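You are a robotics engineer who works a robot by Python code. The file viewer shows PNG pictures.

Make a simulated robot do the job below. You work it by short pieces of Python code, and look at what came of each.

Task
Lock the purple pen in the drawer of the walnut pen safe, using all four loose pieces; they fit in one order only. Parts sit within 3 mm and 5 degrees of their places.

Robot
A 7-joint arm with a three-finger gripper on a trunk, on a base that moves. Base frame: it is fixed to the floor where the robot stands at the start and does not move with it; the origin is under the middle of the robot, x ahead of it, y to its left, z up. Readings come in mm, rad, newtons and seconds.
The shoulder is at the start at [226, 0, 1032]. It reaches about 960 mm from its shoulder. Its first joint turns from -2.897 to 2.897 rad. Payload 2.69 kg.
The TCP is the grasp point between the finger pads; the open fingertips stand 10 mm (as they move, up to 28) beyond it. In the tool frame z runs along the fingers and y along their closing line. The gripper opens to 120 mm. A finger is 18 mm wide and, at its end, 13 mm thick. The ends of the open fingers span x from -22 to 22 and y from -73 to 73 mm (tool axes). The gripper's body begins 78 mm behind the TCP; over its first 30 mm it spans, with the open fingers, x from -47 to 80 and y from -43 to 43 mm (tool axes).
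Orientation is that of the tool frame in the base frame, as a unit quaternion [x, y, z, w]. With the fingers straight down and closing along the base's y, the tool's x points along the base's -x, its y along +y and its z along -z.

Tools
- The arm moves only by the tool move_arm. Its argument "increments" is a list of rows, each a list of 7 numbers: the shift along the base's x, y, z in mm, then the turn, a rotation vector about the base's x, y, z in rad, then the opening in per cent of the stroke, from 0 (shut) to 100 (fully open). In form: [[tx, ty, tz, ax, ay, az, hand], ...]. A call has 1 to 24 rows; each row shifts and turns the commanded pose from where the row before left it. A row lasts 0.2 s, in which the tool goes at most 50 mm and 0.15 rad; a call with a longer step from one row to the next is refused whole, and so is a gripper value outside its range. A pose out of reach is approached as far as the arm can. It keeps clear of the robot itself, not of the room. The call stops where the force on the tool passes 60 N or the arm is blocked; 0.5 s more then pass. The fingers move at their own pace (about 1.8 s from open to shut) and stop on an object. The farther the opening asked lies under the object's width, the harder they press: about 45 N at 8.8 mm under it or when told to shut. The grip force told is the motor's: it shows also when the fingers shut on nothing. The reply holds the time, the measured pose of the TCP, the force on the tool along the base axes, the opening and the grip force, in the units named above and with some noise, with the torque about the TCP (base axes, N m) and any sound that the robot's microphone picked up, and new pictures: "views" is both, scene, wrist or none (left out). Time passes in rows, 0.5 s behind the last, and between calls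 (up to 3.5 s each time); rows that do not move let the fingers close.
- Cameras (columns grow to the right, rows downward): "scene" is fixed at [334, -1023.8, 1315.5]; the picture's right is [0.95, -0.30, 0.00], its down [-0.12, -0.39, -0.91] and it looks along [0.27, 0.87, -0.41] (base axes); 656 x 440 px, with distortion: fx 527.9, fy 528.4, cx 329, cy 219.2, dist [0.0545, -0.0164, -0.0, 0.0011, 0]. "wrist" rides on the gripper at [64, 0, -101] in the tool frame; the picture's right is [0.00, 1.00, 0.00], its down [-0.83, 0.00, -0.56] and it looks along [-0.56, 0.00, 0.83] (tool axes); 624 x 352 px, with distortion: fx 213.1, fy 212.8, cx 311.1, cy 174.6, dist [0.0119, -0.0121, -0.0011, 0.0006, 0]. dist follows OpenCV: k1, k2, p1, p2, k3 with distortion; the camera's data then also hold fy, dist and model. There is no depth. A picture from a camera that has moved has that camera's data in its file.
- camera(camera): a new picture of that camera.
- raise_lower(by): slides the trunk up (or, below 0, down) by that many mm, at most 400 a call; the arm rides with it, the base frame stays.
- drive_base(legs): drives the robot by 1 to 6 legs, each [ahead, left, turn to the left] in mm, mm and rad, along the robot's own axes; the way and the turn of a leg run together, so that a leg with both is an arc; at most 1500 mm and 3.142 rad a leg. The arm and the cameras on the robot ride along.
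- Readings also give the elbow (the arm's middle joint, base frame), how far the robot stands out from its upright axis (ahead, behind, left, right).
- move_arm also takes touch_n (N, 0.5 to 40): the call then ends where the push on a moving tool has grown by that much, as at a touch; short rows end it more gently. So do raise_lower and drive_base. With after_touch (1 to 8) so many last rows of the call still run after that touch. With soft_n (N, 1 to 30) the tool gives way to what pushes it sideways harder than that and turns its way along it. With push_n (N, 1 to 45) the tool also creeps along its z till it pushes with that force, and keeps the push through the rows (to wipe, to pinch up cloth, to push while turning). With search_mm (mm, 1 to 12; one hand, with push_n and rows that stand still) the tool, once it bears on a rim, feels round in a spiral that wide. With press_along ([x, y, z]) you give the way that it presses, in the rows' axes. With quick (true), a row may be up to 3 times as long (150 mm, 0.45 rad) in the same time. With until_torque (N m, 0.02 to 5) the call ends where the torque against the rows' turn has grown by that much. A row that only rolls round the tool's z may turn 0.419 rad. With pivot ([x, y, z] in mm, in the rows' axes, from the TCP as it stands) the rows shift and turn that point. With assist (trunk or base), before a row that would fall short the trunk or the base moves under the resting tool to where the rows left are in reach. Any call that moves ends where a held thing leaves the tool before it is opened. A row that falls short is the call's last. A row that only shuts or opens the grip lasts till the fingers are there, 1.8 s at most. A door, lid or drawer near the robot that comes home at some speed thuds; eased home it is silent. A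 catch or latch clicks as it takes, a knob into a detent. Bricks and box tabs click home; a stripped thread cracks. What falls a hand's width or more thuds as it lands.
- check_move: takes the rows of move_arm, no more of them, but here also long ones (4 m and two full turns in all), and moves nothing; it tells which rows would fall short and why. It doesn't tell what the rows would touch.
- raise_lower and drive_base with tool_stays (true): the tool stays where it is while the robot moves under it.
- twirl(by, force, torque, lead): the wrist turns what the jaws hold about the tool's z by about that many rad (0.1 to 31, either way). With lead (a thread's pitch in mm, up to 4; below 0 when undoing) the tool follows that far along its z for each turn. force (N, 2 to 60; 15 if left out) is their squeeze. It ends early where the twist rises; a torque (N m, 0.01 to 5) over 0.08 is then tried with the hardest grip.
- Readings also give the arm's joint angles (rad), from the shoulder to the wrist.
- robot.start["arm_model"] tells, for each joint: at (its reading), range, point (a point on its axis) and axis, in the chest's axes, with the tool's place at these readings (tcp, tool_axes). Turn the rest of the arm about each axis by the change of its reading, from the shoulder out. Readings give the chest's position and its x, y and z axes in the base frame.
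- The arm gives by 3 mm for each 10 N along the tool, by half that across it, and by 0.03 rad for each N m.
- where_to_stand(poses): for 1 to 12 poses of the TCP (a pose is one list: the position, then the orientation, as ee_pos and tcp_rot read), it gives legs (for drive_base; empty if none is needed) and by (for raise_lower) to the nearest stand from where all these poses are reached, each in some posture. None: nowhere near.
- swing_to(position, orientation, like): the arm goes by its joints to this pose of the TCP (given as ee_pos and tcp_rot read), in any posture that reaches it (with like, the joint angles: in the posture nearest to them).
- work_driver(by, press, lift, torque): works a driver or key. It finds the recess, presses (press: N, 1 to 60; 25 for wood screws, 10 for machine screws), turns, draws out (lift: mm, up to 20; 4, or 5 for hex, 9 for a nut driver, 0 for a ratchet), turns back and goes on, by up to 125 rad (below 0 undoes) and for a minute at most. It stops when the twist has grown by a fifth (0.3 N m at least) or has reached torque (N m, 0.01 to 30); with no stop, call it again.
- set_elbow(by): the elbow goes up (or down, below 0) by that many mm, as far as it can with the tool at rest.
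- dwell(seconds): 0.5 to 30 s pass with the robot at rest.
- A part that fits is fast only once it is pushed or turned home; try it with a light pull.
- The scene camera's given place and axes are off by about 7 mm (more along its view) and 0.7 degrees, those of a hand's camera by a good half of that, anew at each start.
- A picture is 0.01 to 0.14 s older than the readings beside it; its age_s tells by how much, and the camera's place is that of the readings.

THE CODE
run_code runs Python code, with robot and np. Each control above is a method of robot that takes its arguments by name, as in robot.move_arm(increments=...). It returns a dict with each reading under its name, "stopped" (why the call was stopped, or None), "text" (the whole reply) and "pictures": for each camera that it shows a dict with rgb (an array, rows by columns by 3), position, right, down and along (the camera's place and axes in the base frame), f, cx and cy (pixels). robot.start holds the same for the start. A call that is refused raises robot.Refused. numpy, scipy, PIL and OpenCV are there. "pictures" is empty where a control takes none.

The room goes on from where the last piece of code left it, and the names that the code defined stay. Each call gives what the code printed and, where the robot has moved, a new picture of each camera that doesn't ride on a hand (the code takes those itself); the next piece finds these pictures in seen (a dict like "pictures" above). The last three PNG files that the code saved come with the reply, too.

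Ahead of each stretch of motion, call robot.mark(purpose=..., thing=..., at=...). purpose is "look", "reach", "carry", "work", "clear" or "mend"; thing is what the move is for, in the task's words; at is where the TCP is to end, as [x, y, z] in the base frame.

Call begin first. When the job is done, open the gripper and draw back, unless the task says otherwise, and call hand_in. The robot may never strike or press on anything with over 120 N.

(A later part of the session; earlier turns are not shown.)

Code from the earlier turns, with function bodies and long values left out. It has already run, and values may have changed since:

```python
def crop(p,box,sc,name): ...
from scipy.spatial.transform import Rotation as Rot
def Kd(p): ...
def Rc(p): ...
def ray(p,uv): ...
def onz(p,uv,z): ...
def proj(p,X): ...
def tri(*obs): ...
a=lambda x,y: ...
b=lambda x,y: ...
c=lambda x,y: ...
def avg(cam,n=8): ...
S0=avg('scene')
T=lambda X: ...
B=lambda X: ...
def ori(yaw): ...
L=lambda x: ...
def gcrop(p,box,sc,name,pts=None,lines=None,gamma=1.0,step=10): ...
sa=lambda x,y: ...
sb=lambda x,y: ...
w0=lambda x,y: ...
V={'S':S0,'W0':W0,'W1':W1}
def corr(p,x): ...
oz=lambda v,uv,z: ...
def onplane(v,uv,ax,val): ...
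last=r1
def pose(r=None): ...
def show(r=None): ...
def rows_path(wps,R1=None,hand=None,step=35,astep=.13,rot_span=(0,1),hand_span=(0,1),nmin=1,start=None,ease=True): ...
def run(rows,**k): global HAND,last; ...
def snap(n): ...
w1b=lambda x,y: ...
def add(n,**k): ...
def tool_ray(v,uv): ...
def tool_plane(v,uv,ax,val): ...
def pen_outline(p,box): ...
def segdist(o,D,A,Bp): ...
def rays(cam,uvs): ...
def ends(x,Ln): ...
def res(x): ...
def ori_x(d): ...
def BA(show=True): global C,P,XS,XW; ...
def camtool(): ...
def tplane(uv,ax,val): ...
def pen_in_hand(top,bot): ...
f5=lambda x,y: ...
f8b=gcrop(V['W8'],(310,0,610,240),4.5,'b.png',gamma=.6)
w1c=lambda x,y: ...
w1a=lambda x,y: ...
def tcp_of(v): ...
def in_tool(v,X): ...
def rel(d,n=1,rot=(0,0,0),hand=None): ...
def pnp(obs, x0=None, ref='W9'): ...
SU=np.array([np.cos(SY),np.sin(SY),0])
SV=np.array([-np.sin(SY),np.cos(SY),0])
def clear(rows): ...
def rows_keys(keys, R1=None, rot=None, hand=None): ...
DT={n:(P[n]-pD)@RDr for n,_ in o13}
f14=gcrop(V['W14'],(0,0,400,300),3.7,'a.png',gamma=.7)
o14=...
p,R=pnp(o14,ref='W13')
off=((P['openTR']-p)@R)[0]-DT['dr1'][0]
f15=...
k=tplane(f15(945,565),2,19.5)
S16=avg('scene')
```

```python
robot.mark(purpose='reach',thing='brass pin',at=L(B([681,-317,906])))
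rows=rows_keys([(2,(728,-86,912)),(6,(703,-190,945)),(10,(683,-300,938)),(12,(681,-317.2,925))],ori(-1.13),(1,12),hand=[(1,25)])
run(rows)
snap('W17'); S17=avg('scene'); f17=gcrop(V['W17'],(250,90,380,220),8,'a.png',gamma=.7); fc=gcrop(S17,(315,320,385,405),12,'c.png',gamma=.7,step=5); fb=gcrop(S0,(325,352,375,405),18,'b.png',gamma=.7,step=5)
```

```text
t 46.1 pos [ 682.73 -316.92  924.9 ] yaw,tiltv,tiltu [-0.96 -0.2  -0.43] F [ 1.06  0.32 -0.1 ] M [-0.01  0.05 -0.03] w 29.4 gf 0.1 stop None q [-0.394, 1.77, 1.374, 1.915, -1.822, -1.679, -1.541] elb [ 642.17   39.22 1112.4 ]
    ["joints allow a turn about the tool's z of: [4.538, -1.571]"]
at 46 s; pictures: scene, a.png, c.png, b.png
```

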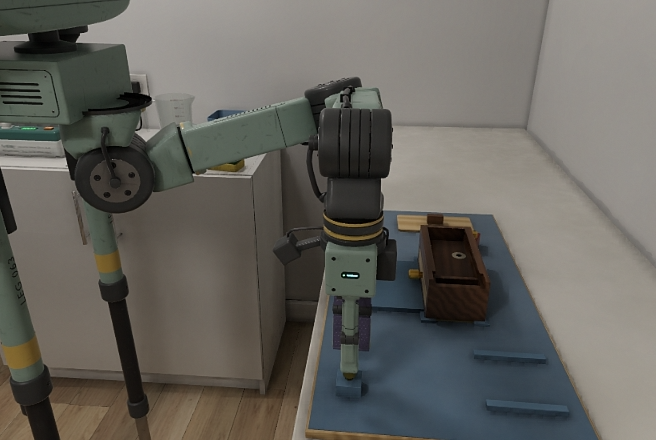

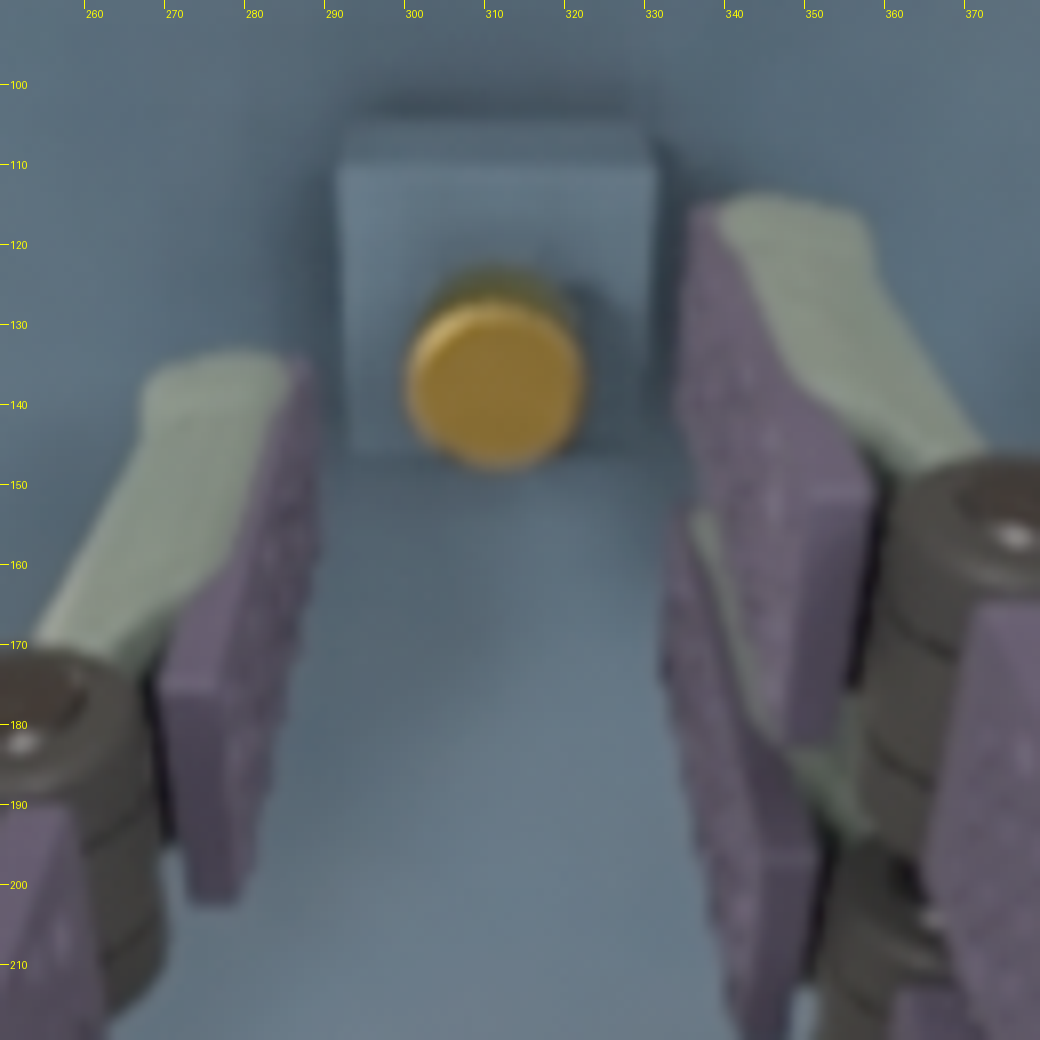

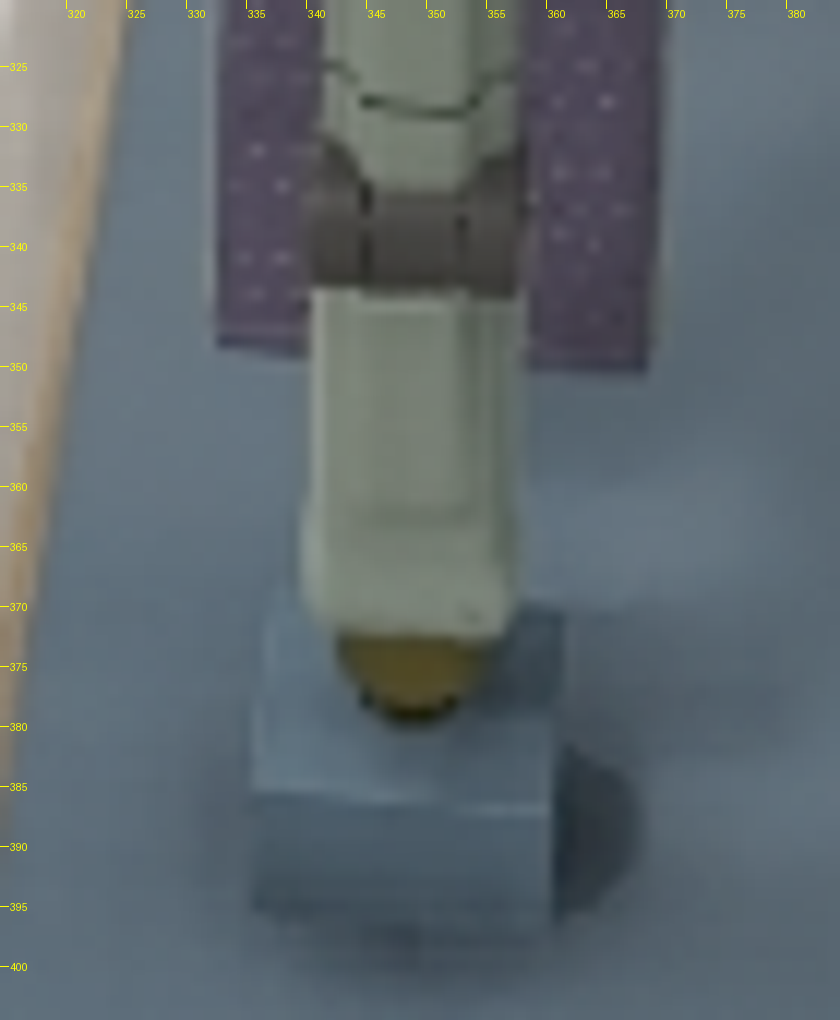

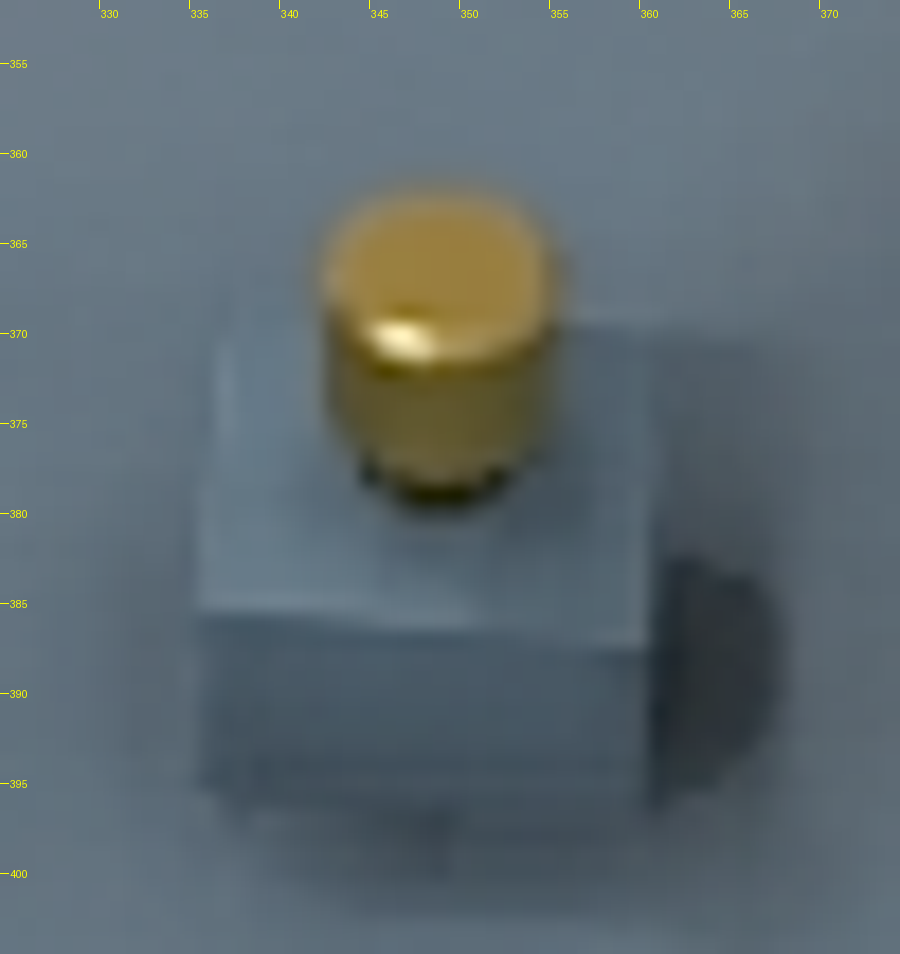

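```python
add('pintop',W17=f17(496,386),S=fb(437,273)); add('blk1',W17=f17(659,166)); add('blk4',W17=f17(334,165),S=fb(194,612)); add('blk2',W17=f17(644,457),S=fb(655,322)); add('blk3',W17=f17(350,456),S=fb(652,650))
BA(show=['pintop','blk1','blk2','blk3','blk4','washer','inTR','lipR2','safeTL','safeNL','plat2']); CT=camtool(); print(CT['position'])
p,R=tcp_of('W17'); print(p,'pin in tool',in_tool('W17',P['pintop']))
for q in [(216,348),(648,375)]:
    X=onplane('S',fc(*q),1,p[1]+14.7); print(X,in_tool('W17',X))
print([tplane(f17(*q),0,x) for q,x in [((305,355),9),((322,555),-9),((692,203),22),((673,405),4),((670,505),-4),((659,670),-22)]])
zt=in_tool('W17',P['pintop'])[2]; print([tplane(f17(*q),2,zt+1) for q in[(405,386),(587,386)]])
```

```text
scene [-1.8   2.3   6.62] [-0.4   0.49 -0.15] wrist [-0.52  0.65 -2.84] [-0.34  0.19  0.08]
washer [847.5  -50.3  900.43] {'S': 0.3, 'W0': 0.2, 'W1': 0.3, 'W5': 0.3, 'W7': 0.3, 'W8': 0.2, 'W9': 0.3, 'W13': 0.3, 'W14': 0.1}
plat2 [ 703.89 -151.53  861.57] {'S': 0.4, 'W1': 0.3, 'W13': 0.2}
safeTL [789.82  10.62 923.88] {'S': 0.5, 'W0': 0.2, 'W1': 0.5, 'W5': 0.3, 'W7': 0.2, 'W8': 0.3}
safeNL [ 786.31 -169.08  924.05] {'S': 0.2, 'W1': 0.3, 'W9': 0.3, 'W13': 0.2, 'W14': 0.1}
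pintop [ 680.75 -317.03  886.04] {'S': 0.1, 'W1': 0.1, 'W8': 0.2, 'W17': 0.1}
inTR [862.14   1.14 924.27] {'W7': 0.3, 'W5': 0.2, 'S': 0.4, 'W8': 0.4}
blk1 [ 666.22 -301.77  869.79] {'W8': 0.3, 'W1': 0.3, 'W17': 0.1}
blk2 [ 695.66 -302.09  870.45] {'W8': 0.2, 'W1': 0.3, 'W17': 0.2, 'S': 0.3}
blk4 [ 665.68 -331.89  869.64] {'W8': 0.1, 'S': 0.1, 'W17': 0.1}
lipR2 [ 858.87 -147.75  924.86] {'W9': 0.1, 'S': 0.3}
blk3 [ 695.84 -332.32  869.29] {'W17': 0.1, 'S': 0.1}
W0 vs reported cam [-0.98  0.22  0.27] in tool by move reading [  64.04   -1.54 -105.22]
W1 vs reported cam [-0.08  0.03  0.33] in tool by move reading [  65.78   -2.1  -104.44]
W2 vs reported cam [ 0.28 -0.23 -0.4 ] in tool by move reading [  65.36   -1.88 -105.15]
W3 vs reported cam [ 1.09 -0.55 -1.02] in tool by move reading [  65.58   -1.12 -104.24]
W4 vs reported cam [ 0.62 -0.04 -0.07] in tool by move reading [  64.2    -1.28 -104.69]
W5 vs reported cam [-0.9  -0.35 -0.1 ] in tool by move reading [  65.01    0.02 -104.99]
W6 vs reported cam [0. 0. 0.] in tool by move reading [  64.86   -1.12 -103.93]
W7 vs reported cam [-0.58  0.92  0.21] in tool by move reading [  65.83   -2.18 -104.94]
W8 vs reported cam [ 0.06 -0.46 -0.66] in tool by move reading [  66.04   -1.32 -104.26]
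W9 vs reported cam [-0.52  0.57  0.44] in tool by move reading [  66.74   -1.13 -105.25]
W10 vs reported cam [-0.07 -0.23  1.11] in tool by move reading [  64.85   -1.51 -105.01]
W11 vs reported cam [0. 0. 0.] in tool by move reading [  65.89   -2.38 -104.72]
W12 vs reported cam [0. 0. 0.] in tool by move reading [  65.77   -0.35 -104.44]
W13 vs reported cam [ 1.51  0.78 -0.17] in tool by move reading [  65.56   -0.38 -104.17]
W14 vs reported cam [-0.43 -0.64  1.27] in tool by move reading [  66.1    -0.68 -105.81]
W15 vs reported cam [0. 0. 0.] in tool by move reading [  66.21   -1.4  -106.01]
W16 vs reported cam [0. 0. 0.] in tool by move reading [  65.41   -1.45 -104.26]
W17 vs reported cam [ 0.42 -0.2  -0.75] in tool by move reading [  66.1    -1.13 -103.3 ]
[  65.52   -1.27 -104.71]
[ 682.01 -316.72  923.4 ] pin in tool [ 1.33 -0.1  37.36]
[ 660.1  -302.02  899.58] [22.22 14.46 23.68]
[ 703.67 -302.02  899.08] [-21.34  15.23  24.27]
[array([  9.  , -15.92,  26.54]), array([ -9.  , -15.32,  24.93]), array([22.  , 14.91, 25.9 ]), array([ 4. , 14.8, 27.9]), array([-4. , 14.8, 25. ]), array([-22.  ,  15.06,  26.41])]
[array([ 0.94, -8.35, 38.36]), array([ 1.  ,  8.15, 38.36])]
at 46 s; pictures: none, as the robot has not moved
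```

```python
robot.mark(purpose='reach',thing='brass pin',at=L(B([681,-317,906])))
run(rel([-1.1,-.2,-9])+rel([0,0,-9.5],2)+rel([0,0,0])+rel([0,0,0],hand=6.5))
snap('W18'); S18=avg('scene'); f18=gcrop(V['W18'],(250,90,380,220),8,'a.png',gamma=.7); fc=gcrop(S18,(315,320,385,405),12,'c.png',gamma=.7,step=5)
```

```text
t 48.3 pos [ 680.98 -315.25  906.2 ] yaw,tiltv,tiltu [-0.96 -0.08 -0.45] F [-0.19 -0.24 -0.2 ] M [-0.   -0.02  0.01] w 15.4 gf 26.6 stop None q [-0.401, 1.752, 1.408, 1.941, -1.796, -1.648, -1.55] elb [ 645.33   43.41 1102.4 ]
    ["joints allow a turn about the tool's z of: [4.538, -1.571]"]
at 48 s; pictures: scene, a.png, c.png
```

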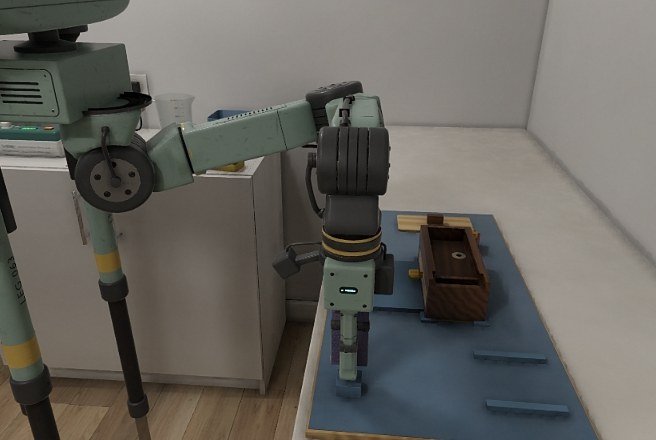

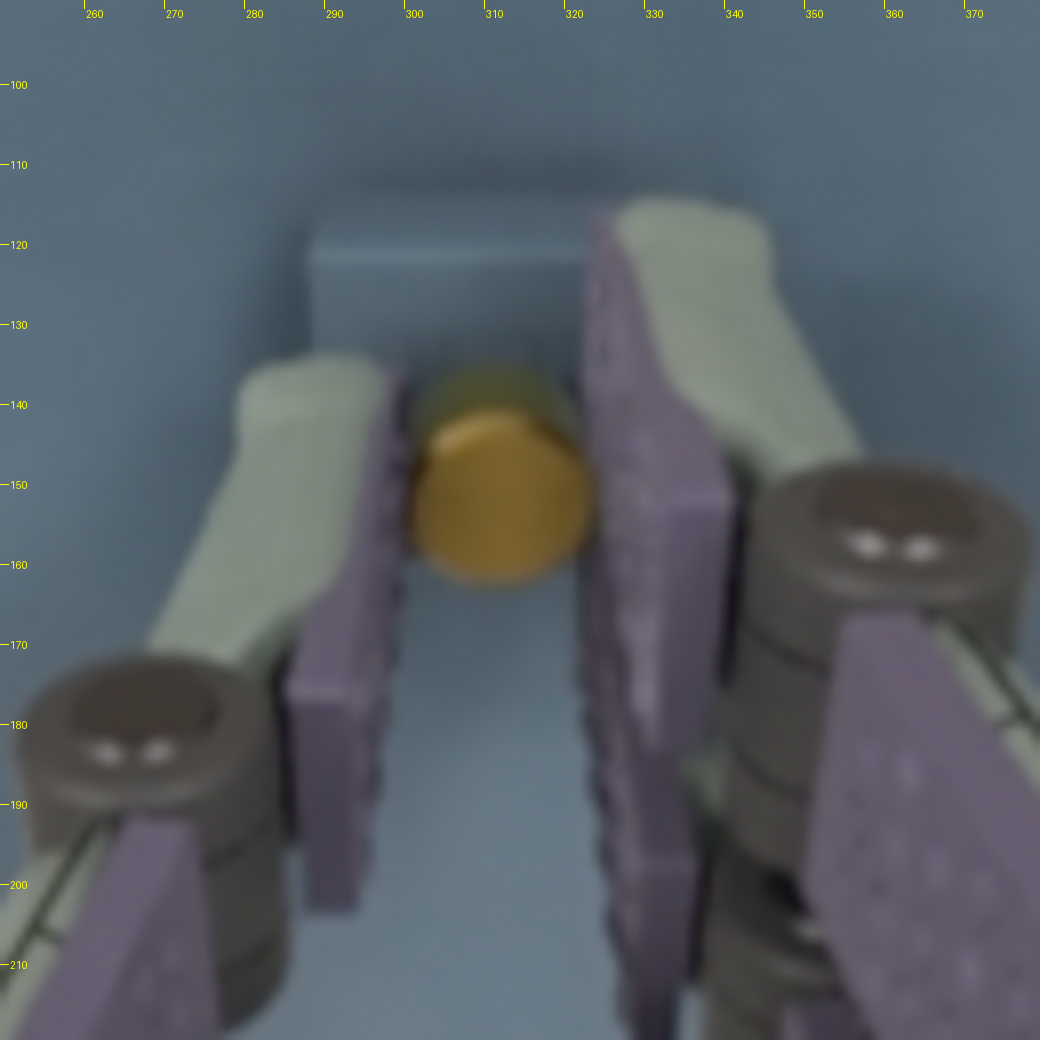

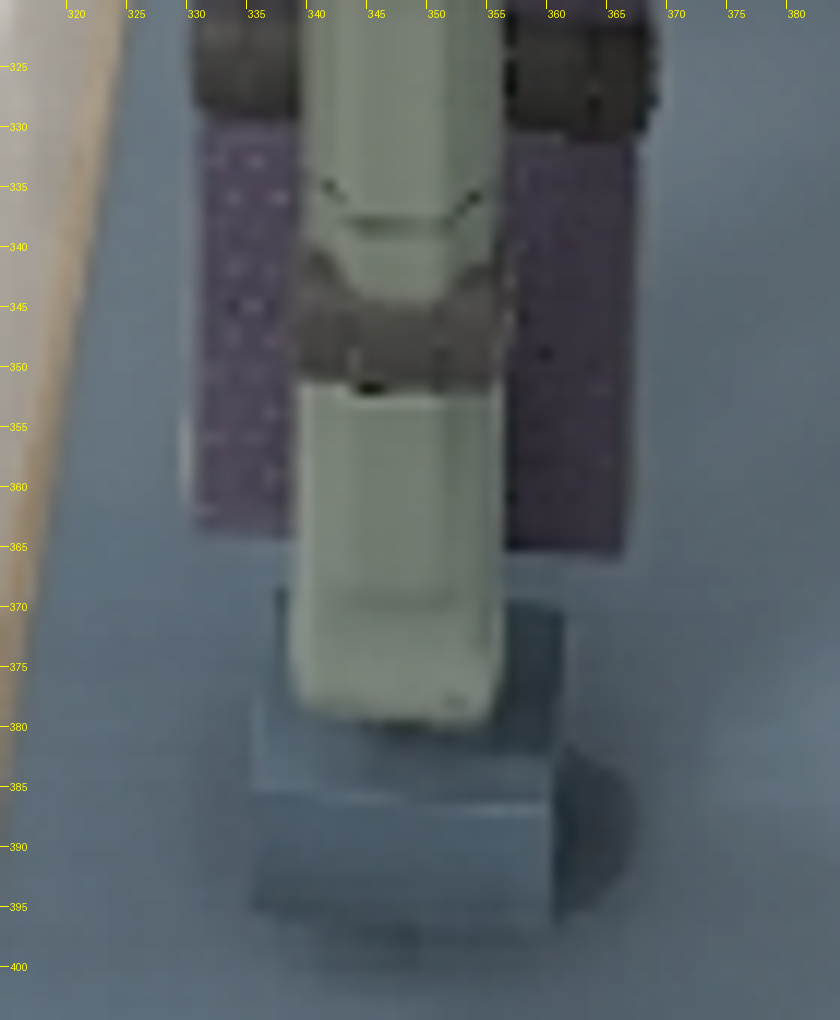

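```python
zs=[onplane('S',fc(*q),1,-317+7.7) for q in[(190,534),(624,561)]]; print(zs, tplane(f18(498,503),2,19.5))
if np.mean([z[2] for z in zs])<882:
    robot.mark(purpose='carry',thing='brass pin',at=L(B([848,-50,951])))
    run(rows_path([T(last['ee_pos'])+[0,0,45]],step=12))
    snap('W19'); S19=avg('scene'); f19=gcrop(V['W19'],(250,90,380,220),8,'a.png',gamma=.7); fc=gcrop(S19,(315,305,385,390),12,'c.png',gamma=.7,step=5)
```

```text
[array([ 658.09, -309.3 ,  882.05]), array([ 701.9 , -309.3 ,  881.66])] [-0.91 -0.03 19.5 ]
t 49.8 pos [ 682.  -318.3  950.5] yaw,tiltv,tiltu [-0.96 -0.08 -0.45] F [0.17 0.39 0.6 ] M [-0.01 -0.   -0.04] w 15.4 gf 27.2 stop None q [-0.389, 1.798, 1.328, 1.89, -1.864, -1.716, -1.538] elb [ 640.95   38.51 1121.3 ]
    ["joints allow a turn about the tool's z of: [4.538, -1.571]"]
at 50 s; pictures: scene, a.png, c.png
```

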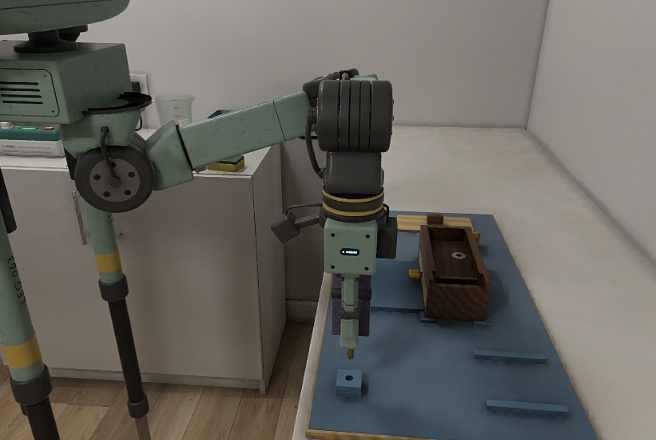

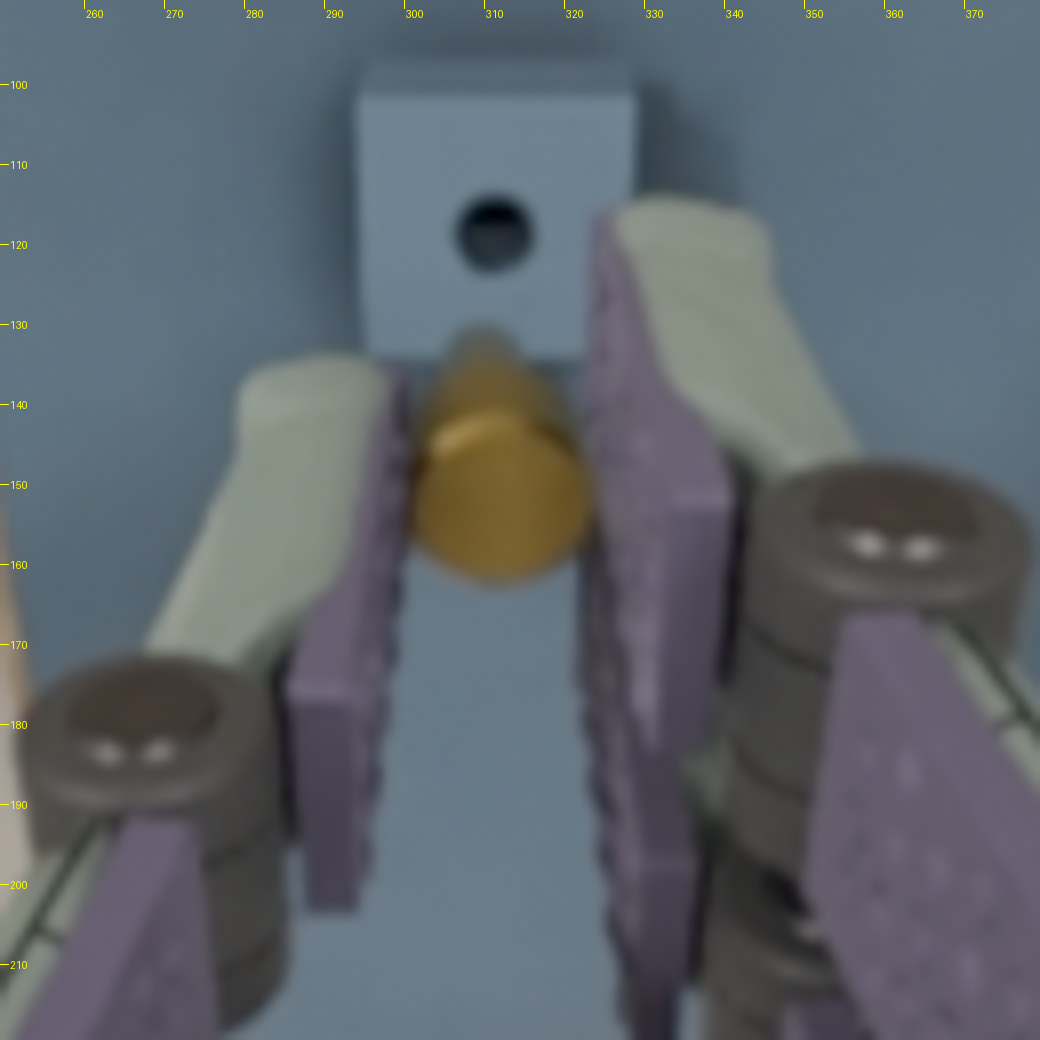

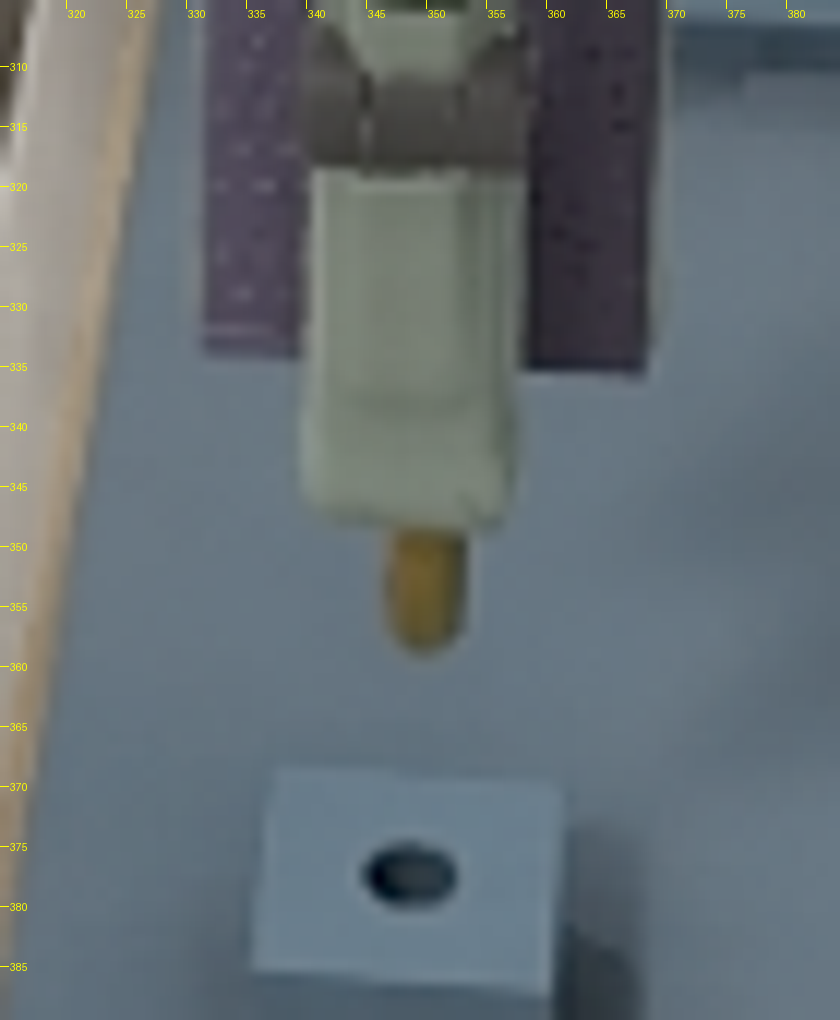

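```python
add('blk1',W19=f17(639,94));add('blk4',W19=f17(355,94));add('blk3',W19=f17(366,357));add('blkhole',W19=f17(495,233),S=fc(410,876))
p,R=pnp([('blk1',f17(639,94)),('blk4',f17(355,94)),('blk3',f17(366,357)),([680.8,-317,869.8],f17(495,233))],ref='W19'); print(p,tcp_of('W19')[0])
p,R=tcp_of('W19'); hx=tplane(f17(495,233),2,p[2]-869.8); print('hole in tool',hx)
vv=-317-hx[1]
for q,dv in[((200,356),7.7),((648,380),7.7),((424,657),-1),((424,657),-3),((425,622),-1),((384,600),0),((466,600),0),((387,540),0),((468,540),0)]:
    X=onplane('S',fc(*q),1,vv+dv); print(q,X,(X-p)@R)
for z in(46,48,50,52): print(z,[tplane(f17(*q),2,z) for q in[(484,323),(443,365),(526,365)]])
for v,f,qs in[('W14',f14,[(507,908),(558,917)]),('W8',f8b,[(704,824),(748,814)])]: print([oz(v,f(*q),900.4) for q in qs])
```

```text
rms 0.11709688136143115
[ 680.59 -317.98  949.94] [ 681.91 -316.76  951.8 ]
hole in tool [-0.17  0.01 82.  ]
(200, 356) [ 658.79 -309.31  926.12] [23.29  7.2  25.6 ]
(648, 380) [ 702.75 -309.31  925.99] [-20.67   8.    25.78]
(424, 657) [ 681.73 -318.01  897.97] [ 0.23 -0.89 53.83]
(424, 657) [ 681.77 -320.01  899.61] [ 0.15 -2.9  52.2 ]
(425, 622) [ 681.74 -318.01  902.25] [ 0.21 -0.92 49.55]
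(384, 600) [ 677.64 -317.01  903.85] [ 4.33 -0.01 47.94]
(466, 600) [ 685.69 -317.01  904.38] [-3.72  0.13 47.42]
(387, 540) [ 677.79 -317.01  911.14] [ 4.17 -0.05 40.65]
(468, 540) [ 685.71 -317.01  911.66] [-3.75  0.09 40.14]
46 [array([ 3.88, -1.21, 46.  ]), array([-0.34, -5.08, 46.  ]), array([-0.31,  2.79, 46.  ])]
48 [array([ 3.06, -1.2 , 48.  ]), array([-1.22, -5.13, 48.  ]), array([-1.19,  2.84, 48.  ])]
50 [array([ 2.24, -1.2 , 50.  ]), array([-2.09, -5.18, 50.  ]), array([-2.06,  2.89, 50.  ])]
52 [array([ 1.43, -1.2 , 52.  ]), array([-2.96, -5.23, 52.  ]), array([-2.93,  2.95, 52.  ])]
[array([851.79, -51.72, 900.4 ]), array([843.06, -48.81, 900.4 ])]
[array([847.16, -54.86, 900.4 ]), array([847.78, -46.09, 900.4 ])]
at 50 s; pictures: none, as the robot has not moved
```

```python
Rpin=Rot.from_rotvec(B(SU)*np.radians(1.8))*ori(-1.13)
TIP=np.array([-.8,-1.15,52.])
hole=P['washer']+[.4,0,0]
tgt=hole+[0,0,8]-T(Rpin.apply(TIP)); print(tgt)
robot.mark(purpose='carry',thing='brass pin',at=L(B(tgt-[0,0,10])))
run(rows_path([(735,-235,995),(tgt[0]-4,tgt[1]-8,995),tgt],Rpin,step=36))
snap('W20'); S20=avg('scene'); f20=gcrop(V['W20'],(100,30,460,230),4,'b.png',gamma=.6); gcrop(V['W20'],(250,90,380,220),8,'a.png',gamma=.7); fc=gcrop(S20,(425,210,495,275),14,'c.png',gamma=.7,step=5)
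```

```text
[847.09 -50.77 960.44]
t 52.6 pos [845.85 -48.47 961.1 ] yaw,tiltv,tiltu [-1.07 -0.01  1.86] F [-0.22  0.02 -0.5 ] M [ 0.    0.   -0.01] w 15.4 gf 26.9 stop None q [-0.819, 1.833, 1.414, 1.548, -1.81, -1.749, -0.75] elb [ 565.9   164.46 1132.2 ]
    ["joints allow a turn about the tool's z of: [3.665, -2.269]"]
at 53 s; pictures: scene, b.png, a.png, c.png
```

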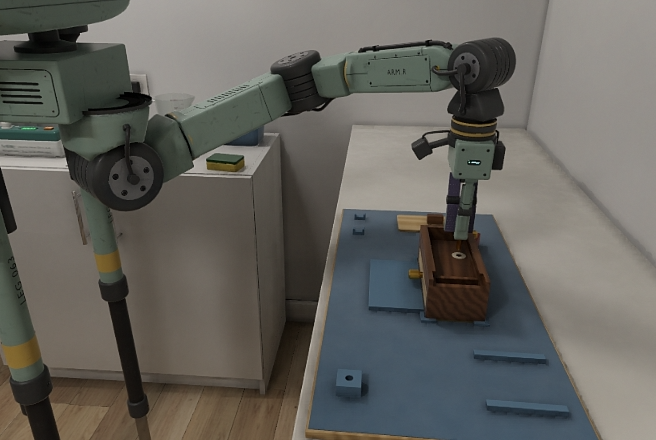

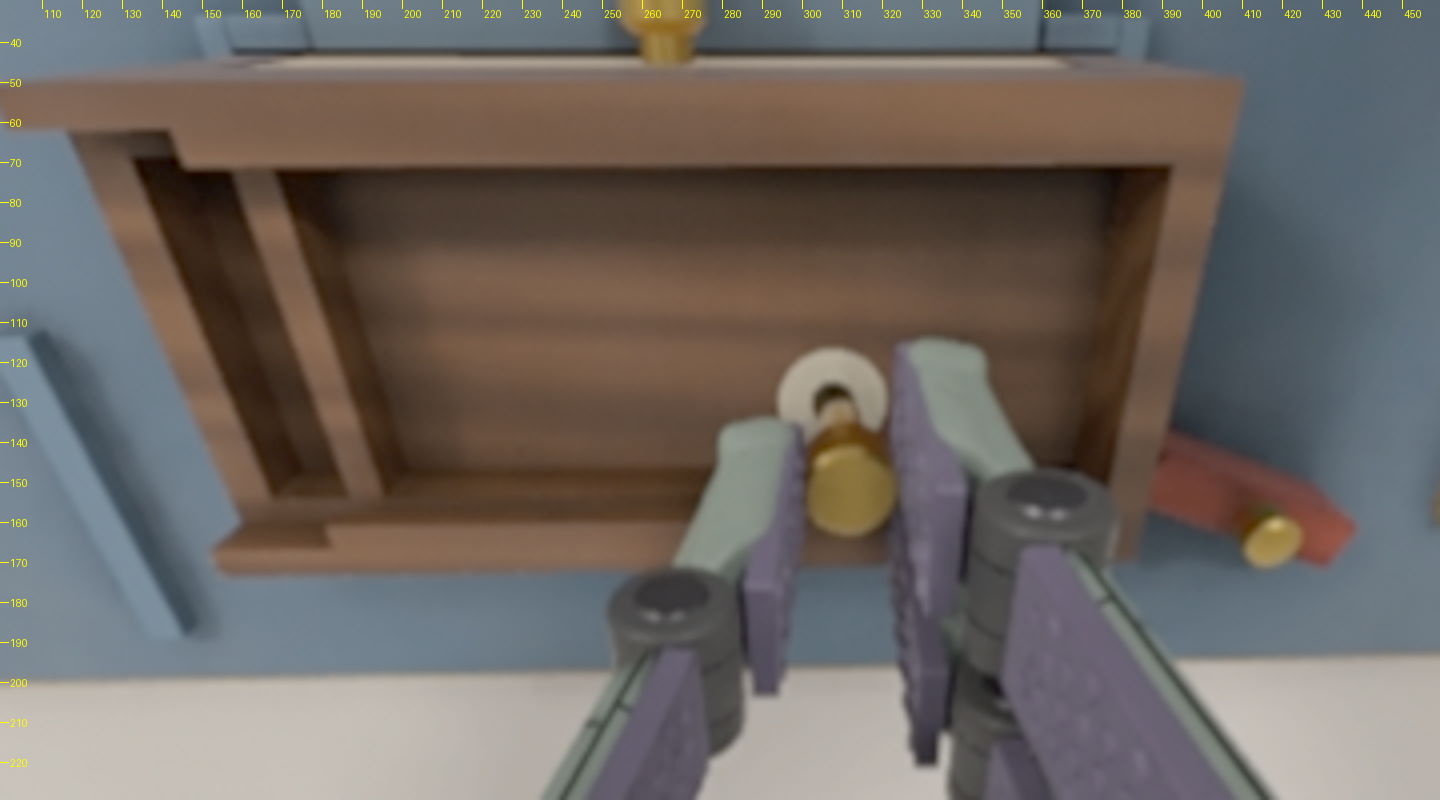

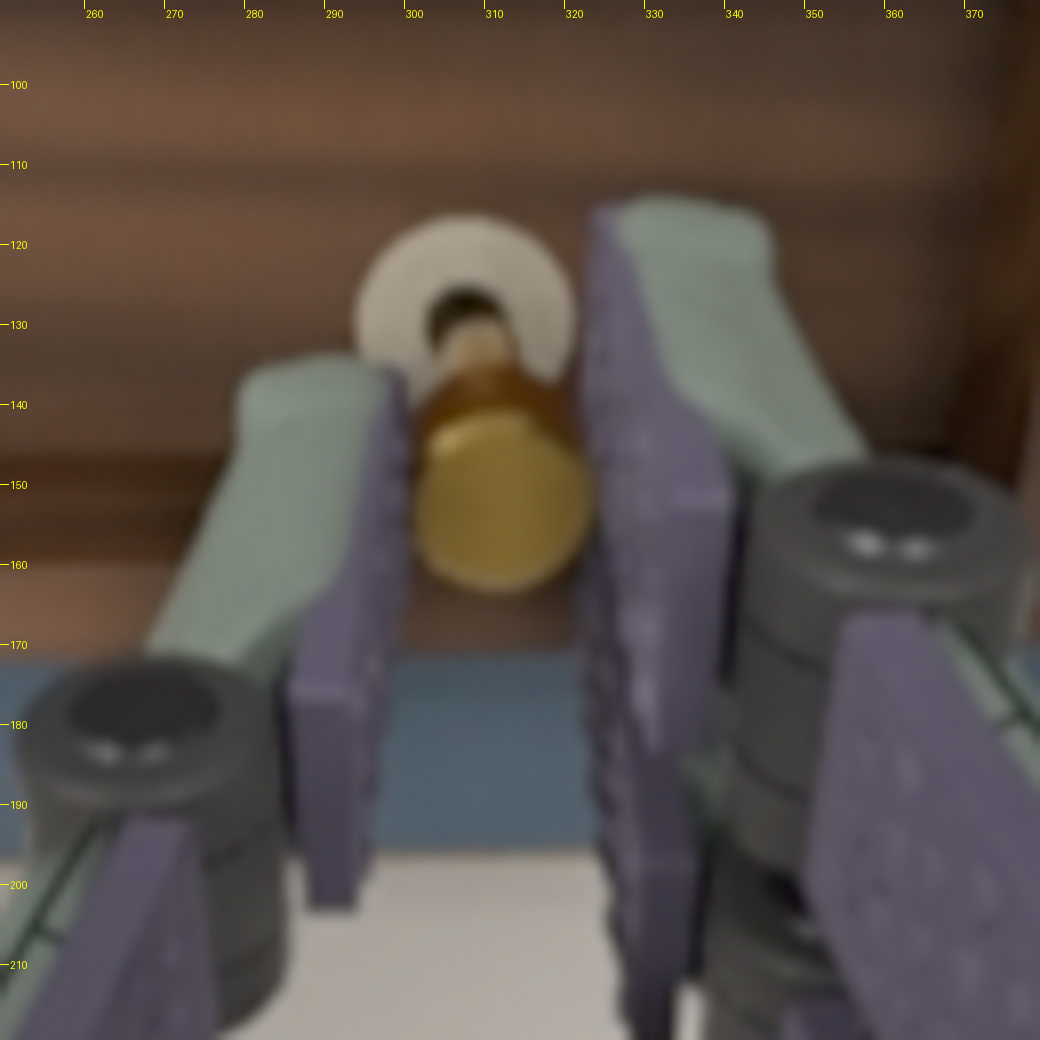

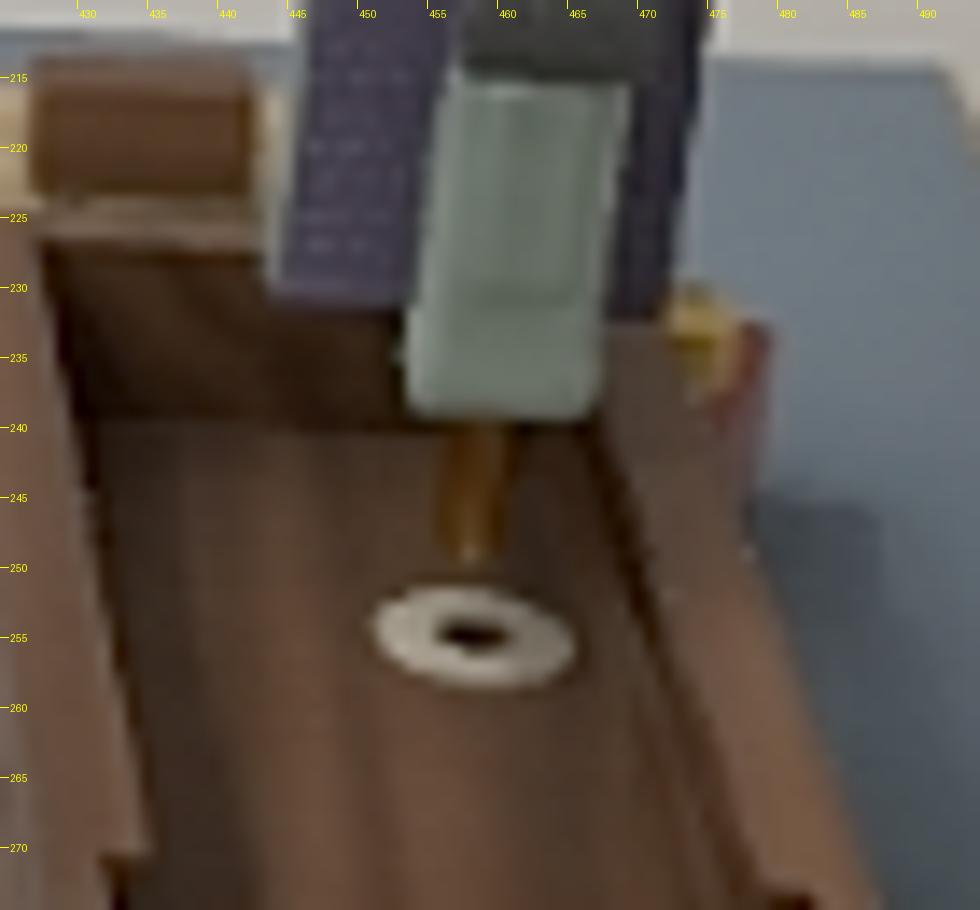

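```python
o20=[('washer',f17(466,323)),('safeTL',f20(1245,78)),('safeTR',f20(1137,561)),('inTL',f20(1173,165)),('lipL1',f20(170,128)),('lipL2',f20(184,170)),('lipR1',f20(334,547)),('lipR2',f20(325,523)),('safeNR',f20(223,575)),('wallR',f20(211,549))]
p,R=pnp(o20,ref='W20'); print(p,tcp_of('W20')[0],R)
print('tip-hole',p+R@TIP-P['washer'],'hole in tool',(P['washer']-p)@R)
hs=onplane('S',fc(474,636),1,-50.3); print(hs,[onplane('S',fc(*q),1,-48.5)-hs for q in[(470,520),(477,440),(468,568),(272,304),(672,321)]])
for n,uv in o20: add(n,W20=uv)
add('ks3',W20=f20(273,498)); add('ks2',W20=f20(347,497)); add('ks4',W20=f20(131,157),S=sa(399,668)); add('keytop',W20=f20(1272,541)); add('keyA',W20=f20(1336,567)); add('keyC',W20=f20(1358,526))
```

```text
rms 0.410650242994128
[844.55 -48.7  961.87] [844.68 -47.52 962.9 ] [[-1.    0.03  0.01]
 [ 0.03  1.    0.02]
 [-0.01  0.02 -1.  ]]
tip-hole [-1.66  1.55  9.44] hole in tool [-2.41 -2.87 61.41]
[847.61 -50.3  900.34] [array([-1.67,  1.8 , 14.1 ]), array([-1.97,  1.8 , 24.41]), array([-1.24,  1.8 ,  7.88]), array([-26.6,   1.8,  40.7]), array([18.  ,  1.8 , 40.43])]
at 53 s; pictures: none, as the robot has not moved
```

```python
run(rel([1.5,-1.6,-4])+rel([0,0,-3.5],1))
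snap('W21'); S21=avg('scene'); gcrop(V['W21'],(100,30,460,230),4,'b.png',gamma=.6); gcrop(V['W21'],(250,90,380,220),8,'a.png',gamma=.7); fc=gcrop(S21,(425,210,495,275),14,'c.png',gamma=.7,step=5)
```

```text
t 53.4 pos [847.96 -51.28 954.6 ] yaw,tiltv,tiltu [-1.07 -0.01  1.86] F [-0.61 -0.89 -0.6 ] M [-0.   -0.02  0.02] w 15.4 gf 27.3 stop None q [-0.812, 1.822, 1.422, 1.55, -1.799, -1.742, -0.756] elb [ 569.05  164.66 1126.5 ]
    ["joints allow a turn about the tool's z of: [3.665, -2.269]"]
at 53 s; pictures: scene, b.png, a.png, c.png
```

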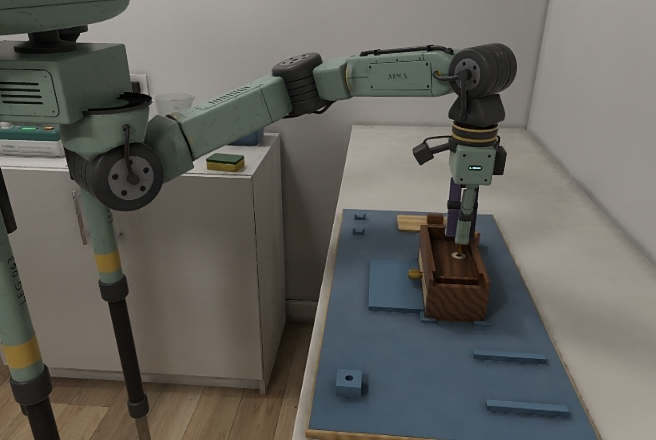

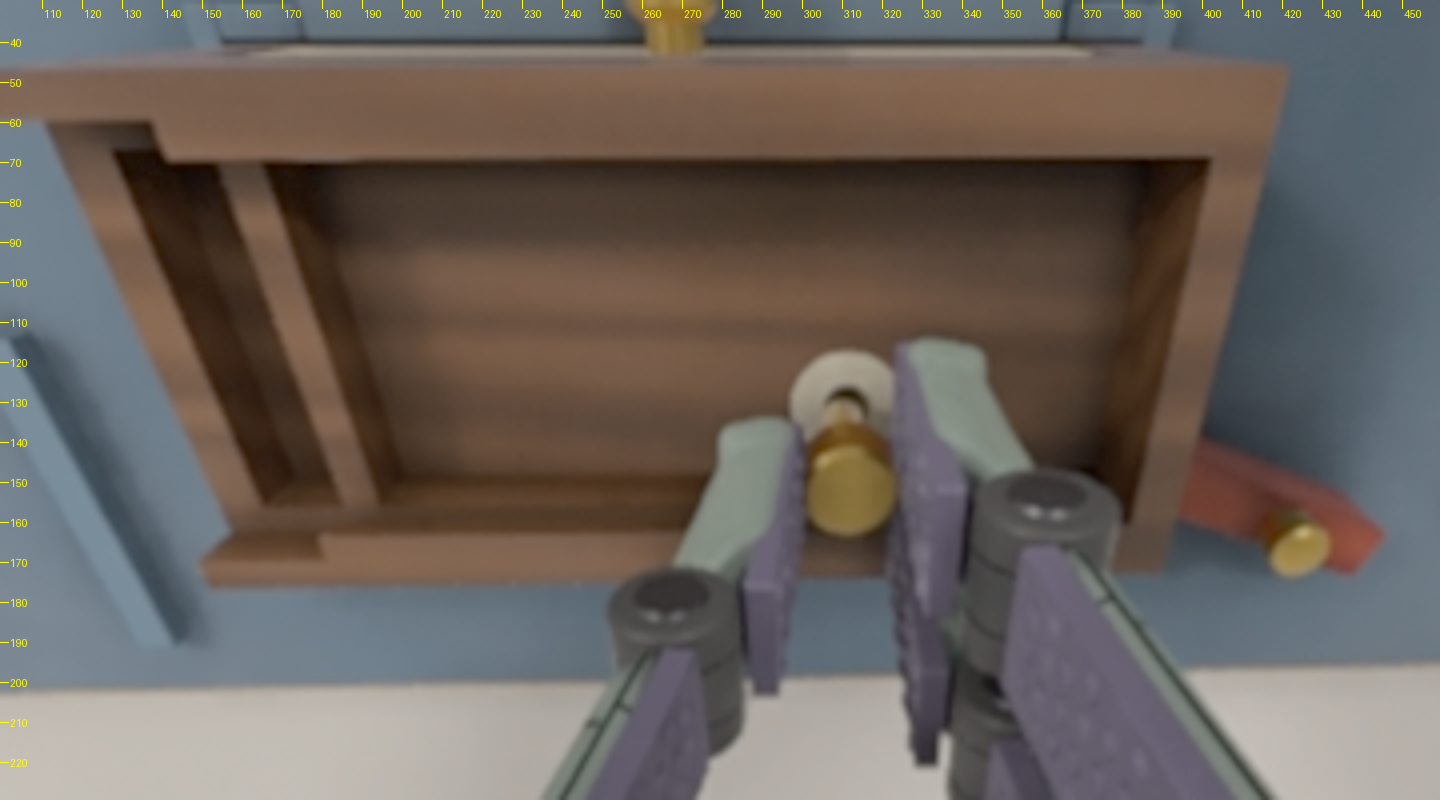

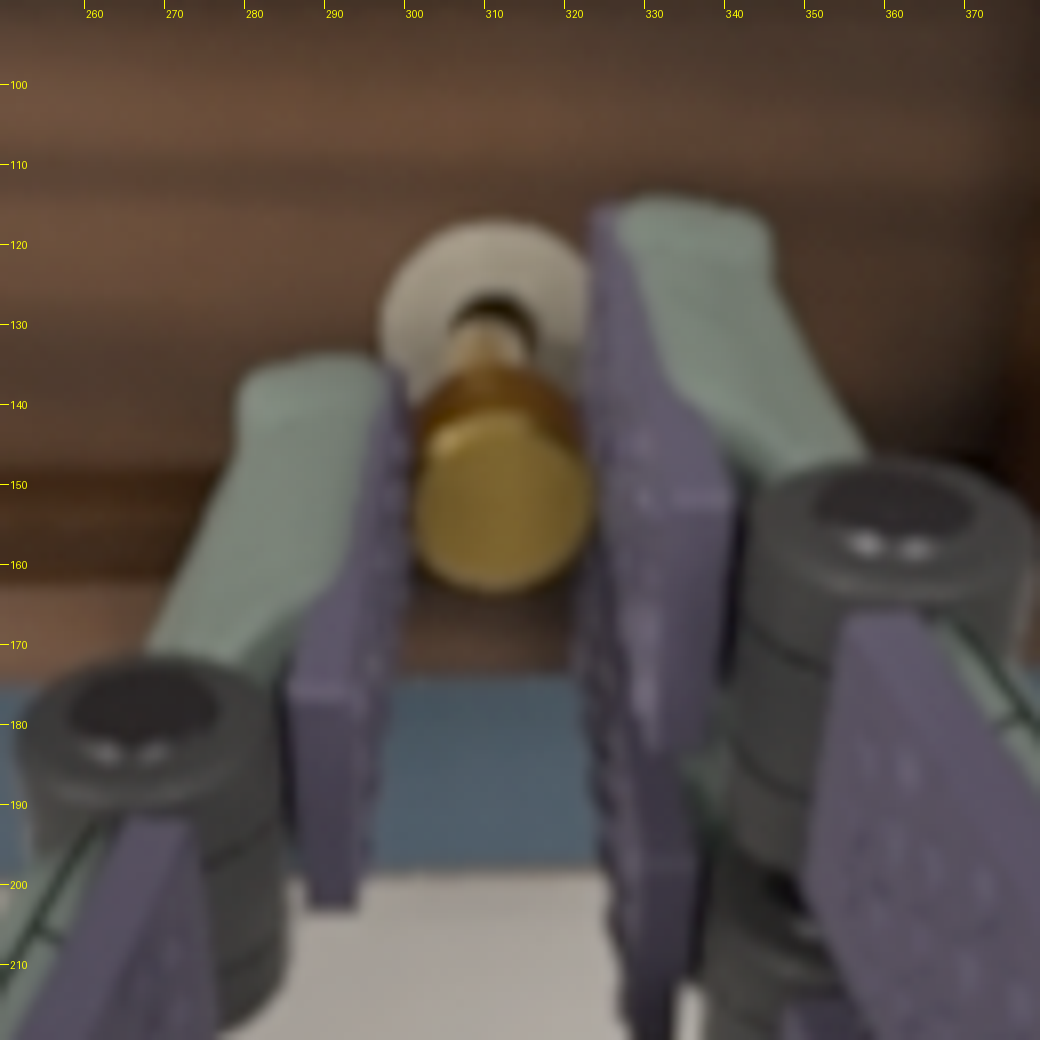

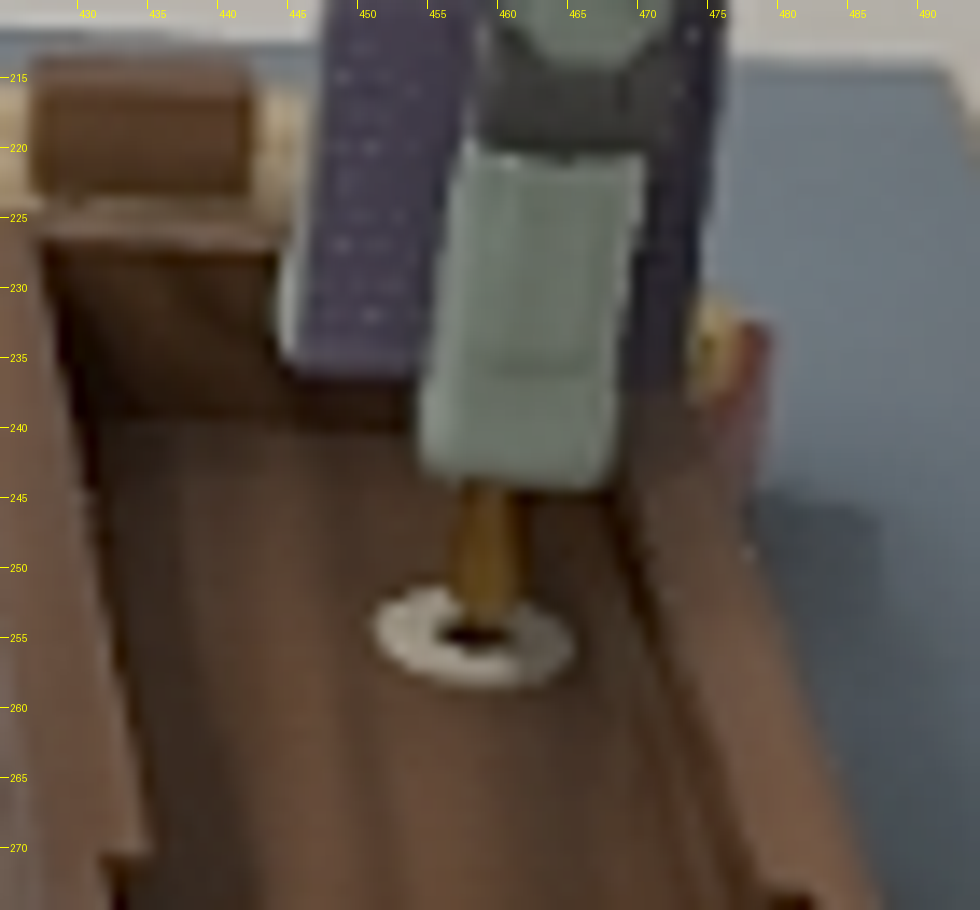

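```python
o21=[('washer',f17(494,332)),('safeTL',f20(1290,66)),('safeTR',f20(1166,572)),('inTL',f20(1212,156)),('lipL1',f20(151,120)),('lipL2',f20(165,162)),('lipR1',f20(326,559)),('lipR2',f20(318,533)),('safeNR',f20(211,587)),('wallR',f20(199,562))]
p,R=pnp(o21,ref='W21'); e=p+R@TIP-P['washer']; print('tip-hole',e)
run(rel([-float(np.clip(e[0],0,1.2))*.8,-float(np.clip(e[1],-1,0))*.8,-2])+rel([0,0,-5],4),touch_n=2.5)
snap('W22'); S22=avg('scene'); gcrop(V['W22'],(100,30,460,230),4,'b.png',gamma=.6); gcrop(V['W22'],(250,90,380,220),8,'a.png',gamma=.7); fc=gcrop(S22,(425,210,495,275),14,'c.png',gamma=.7,step=5)
```

```text
rms 0.4438707908131822
tip-hole [ 0.36 -1.23  2.19]
t 55.2 pos [846.78 -50.79 949.8 ] yaw,tiltv,tiltu [-1.07 -0.01  1.86] F [-0.74  0.24  1.7 ] M [ 0.01 -0.01 -0.02] w 15.4 gf 27.3 stop stopped in row 5: the force on the tool changed by as much as was asked; the commanded pose now lies on the row's line, as far along as the tool got q [-0.817, 1.813, 1.424, 1.557, -1.791, -1.737, -0.756] elb [ 570.5   164.81 1123.1 ]
    ["joints allow a turn about the tool's z of: [3.665, -2.269]", "stopped in row 5: the force on the tool changed by as much as was asked; the commanded pose now lies on the row's line, as far along as the tool got"]
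at 55 s; pictures: scene, b.png, a.png, c.png
```

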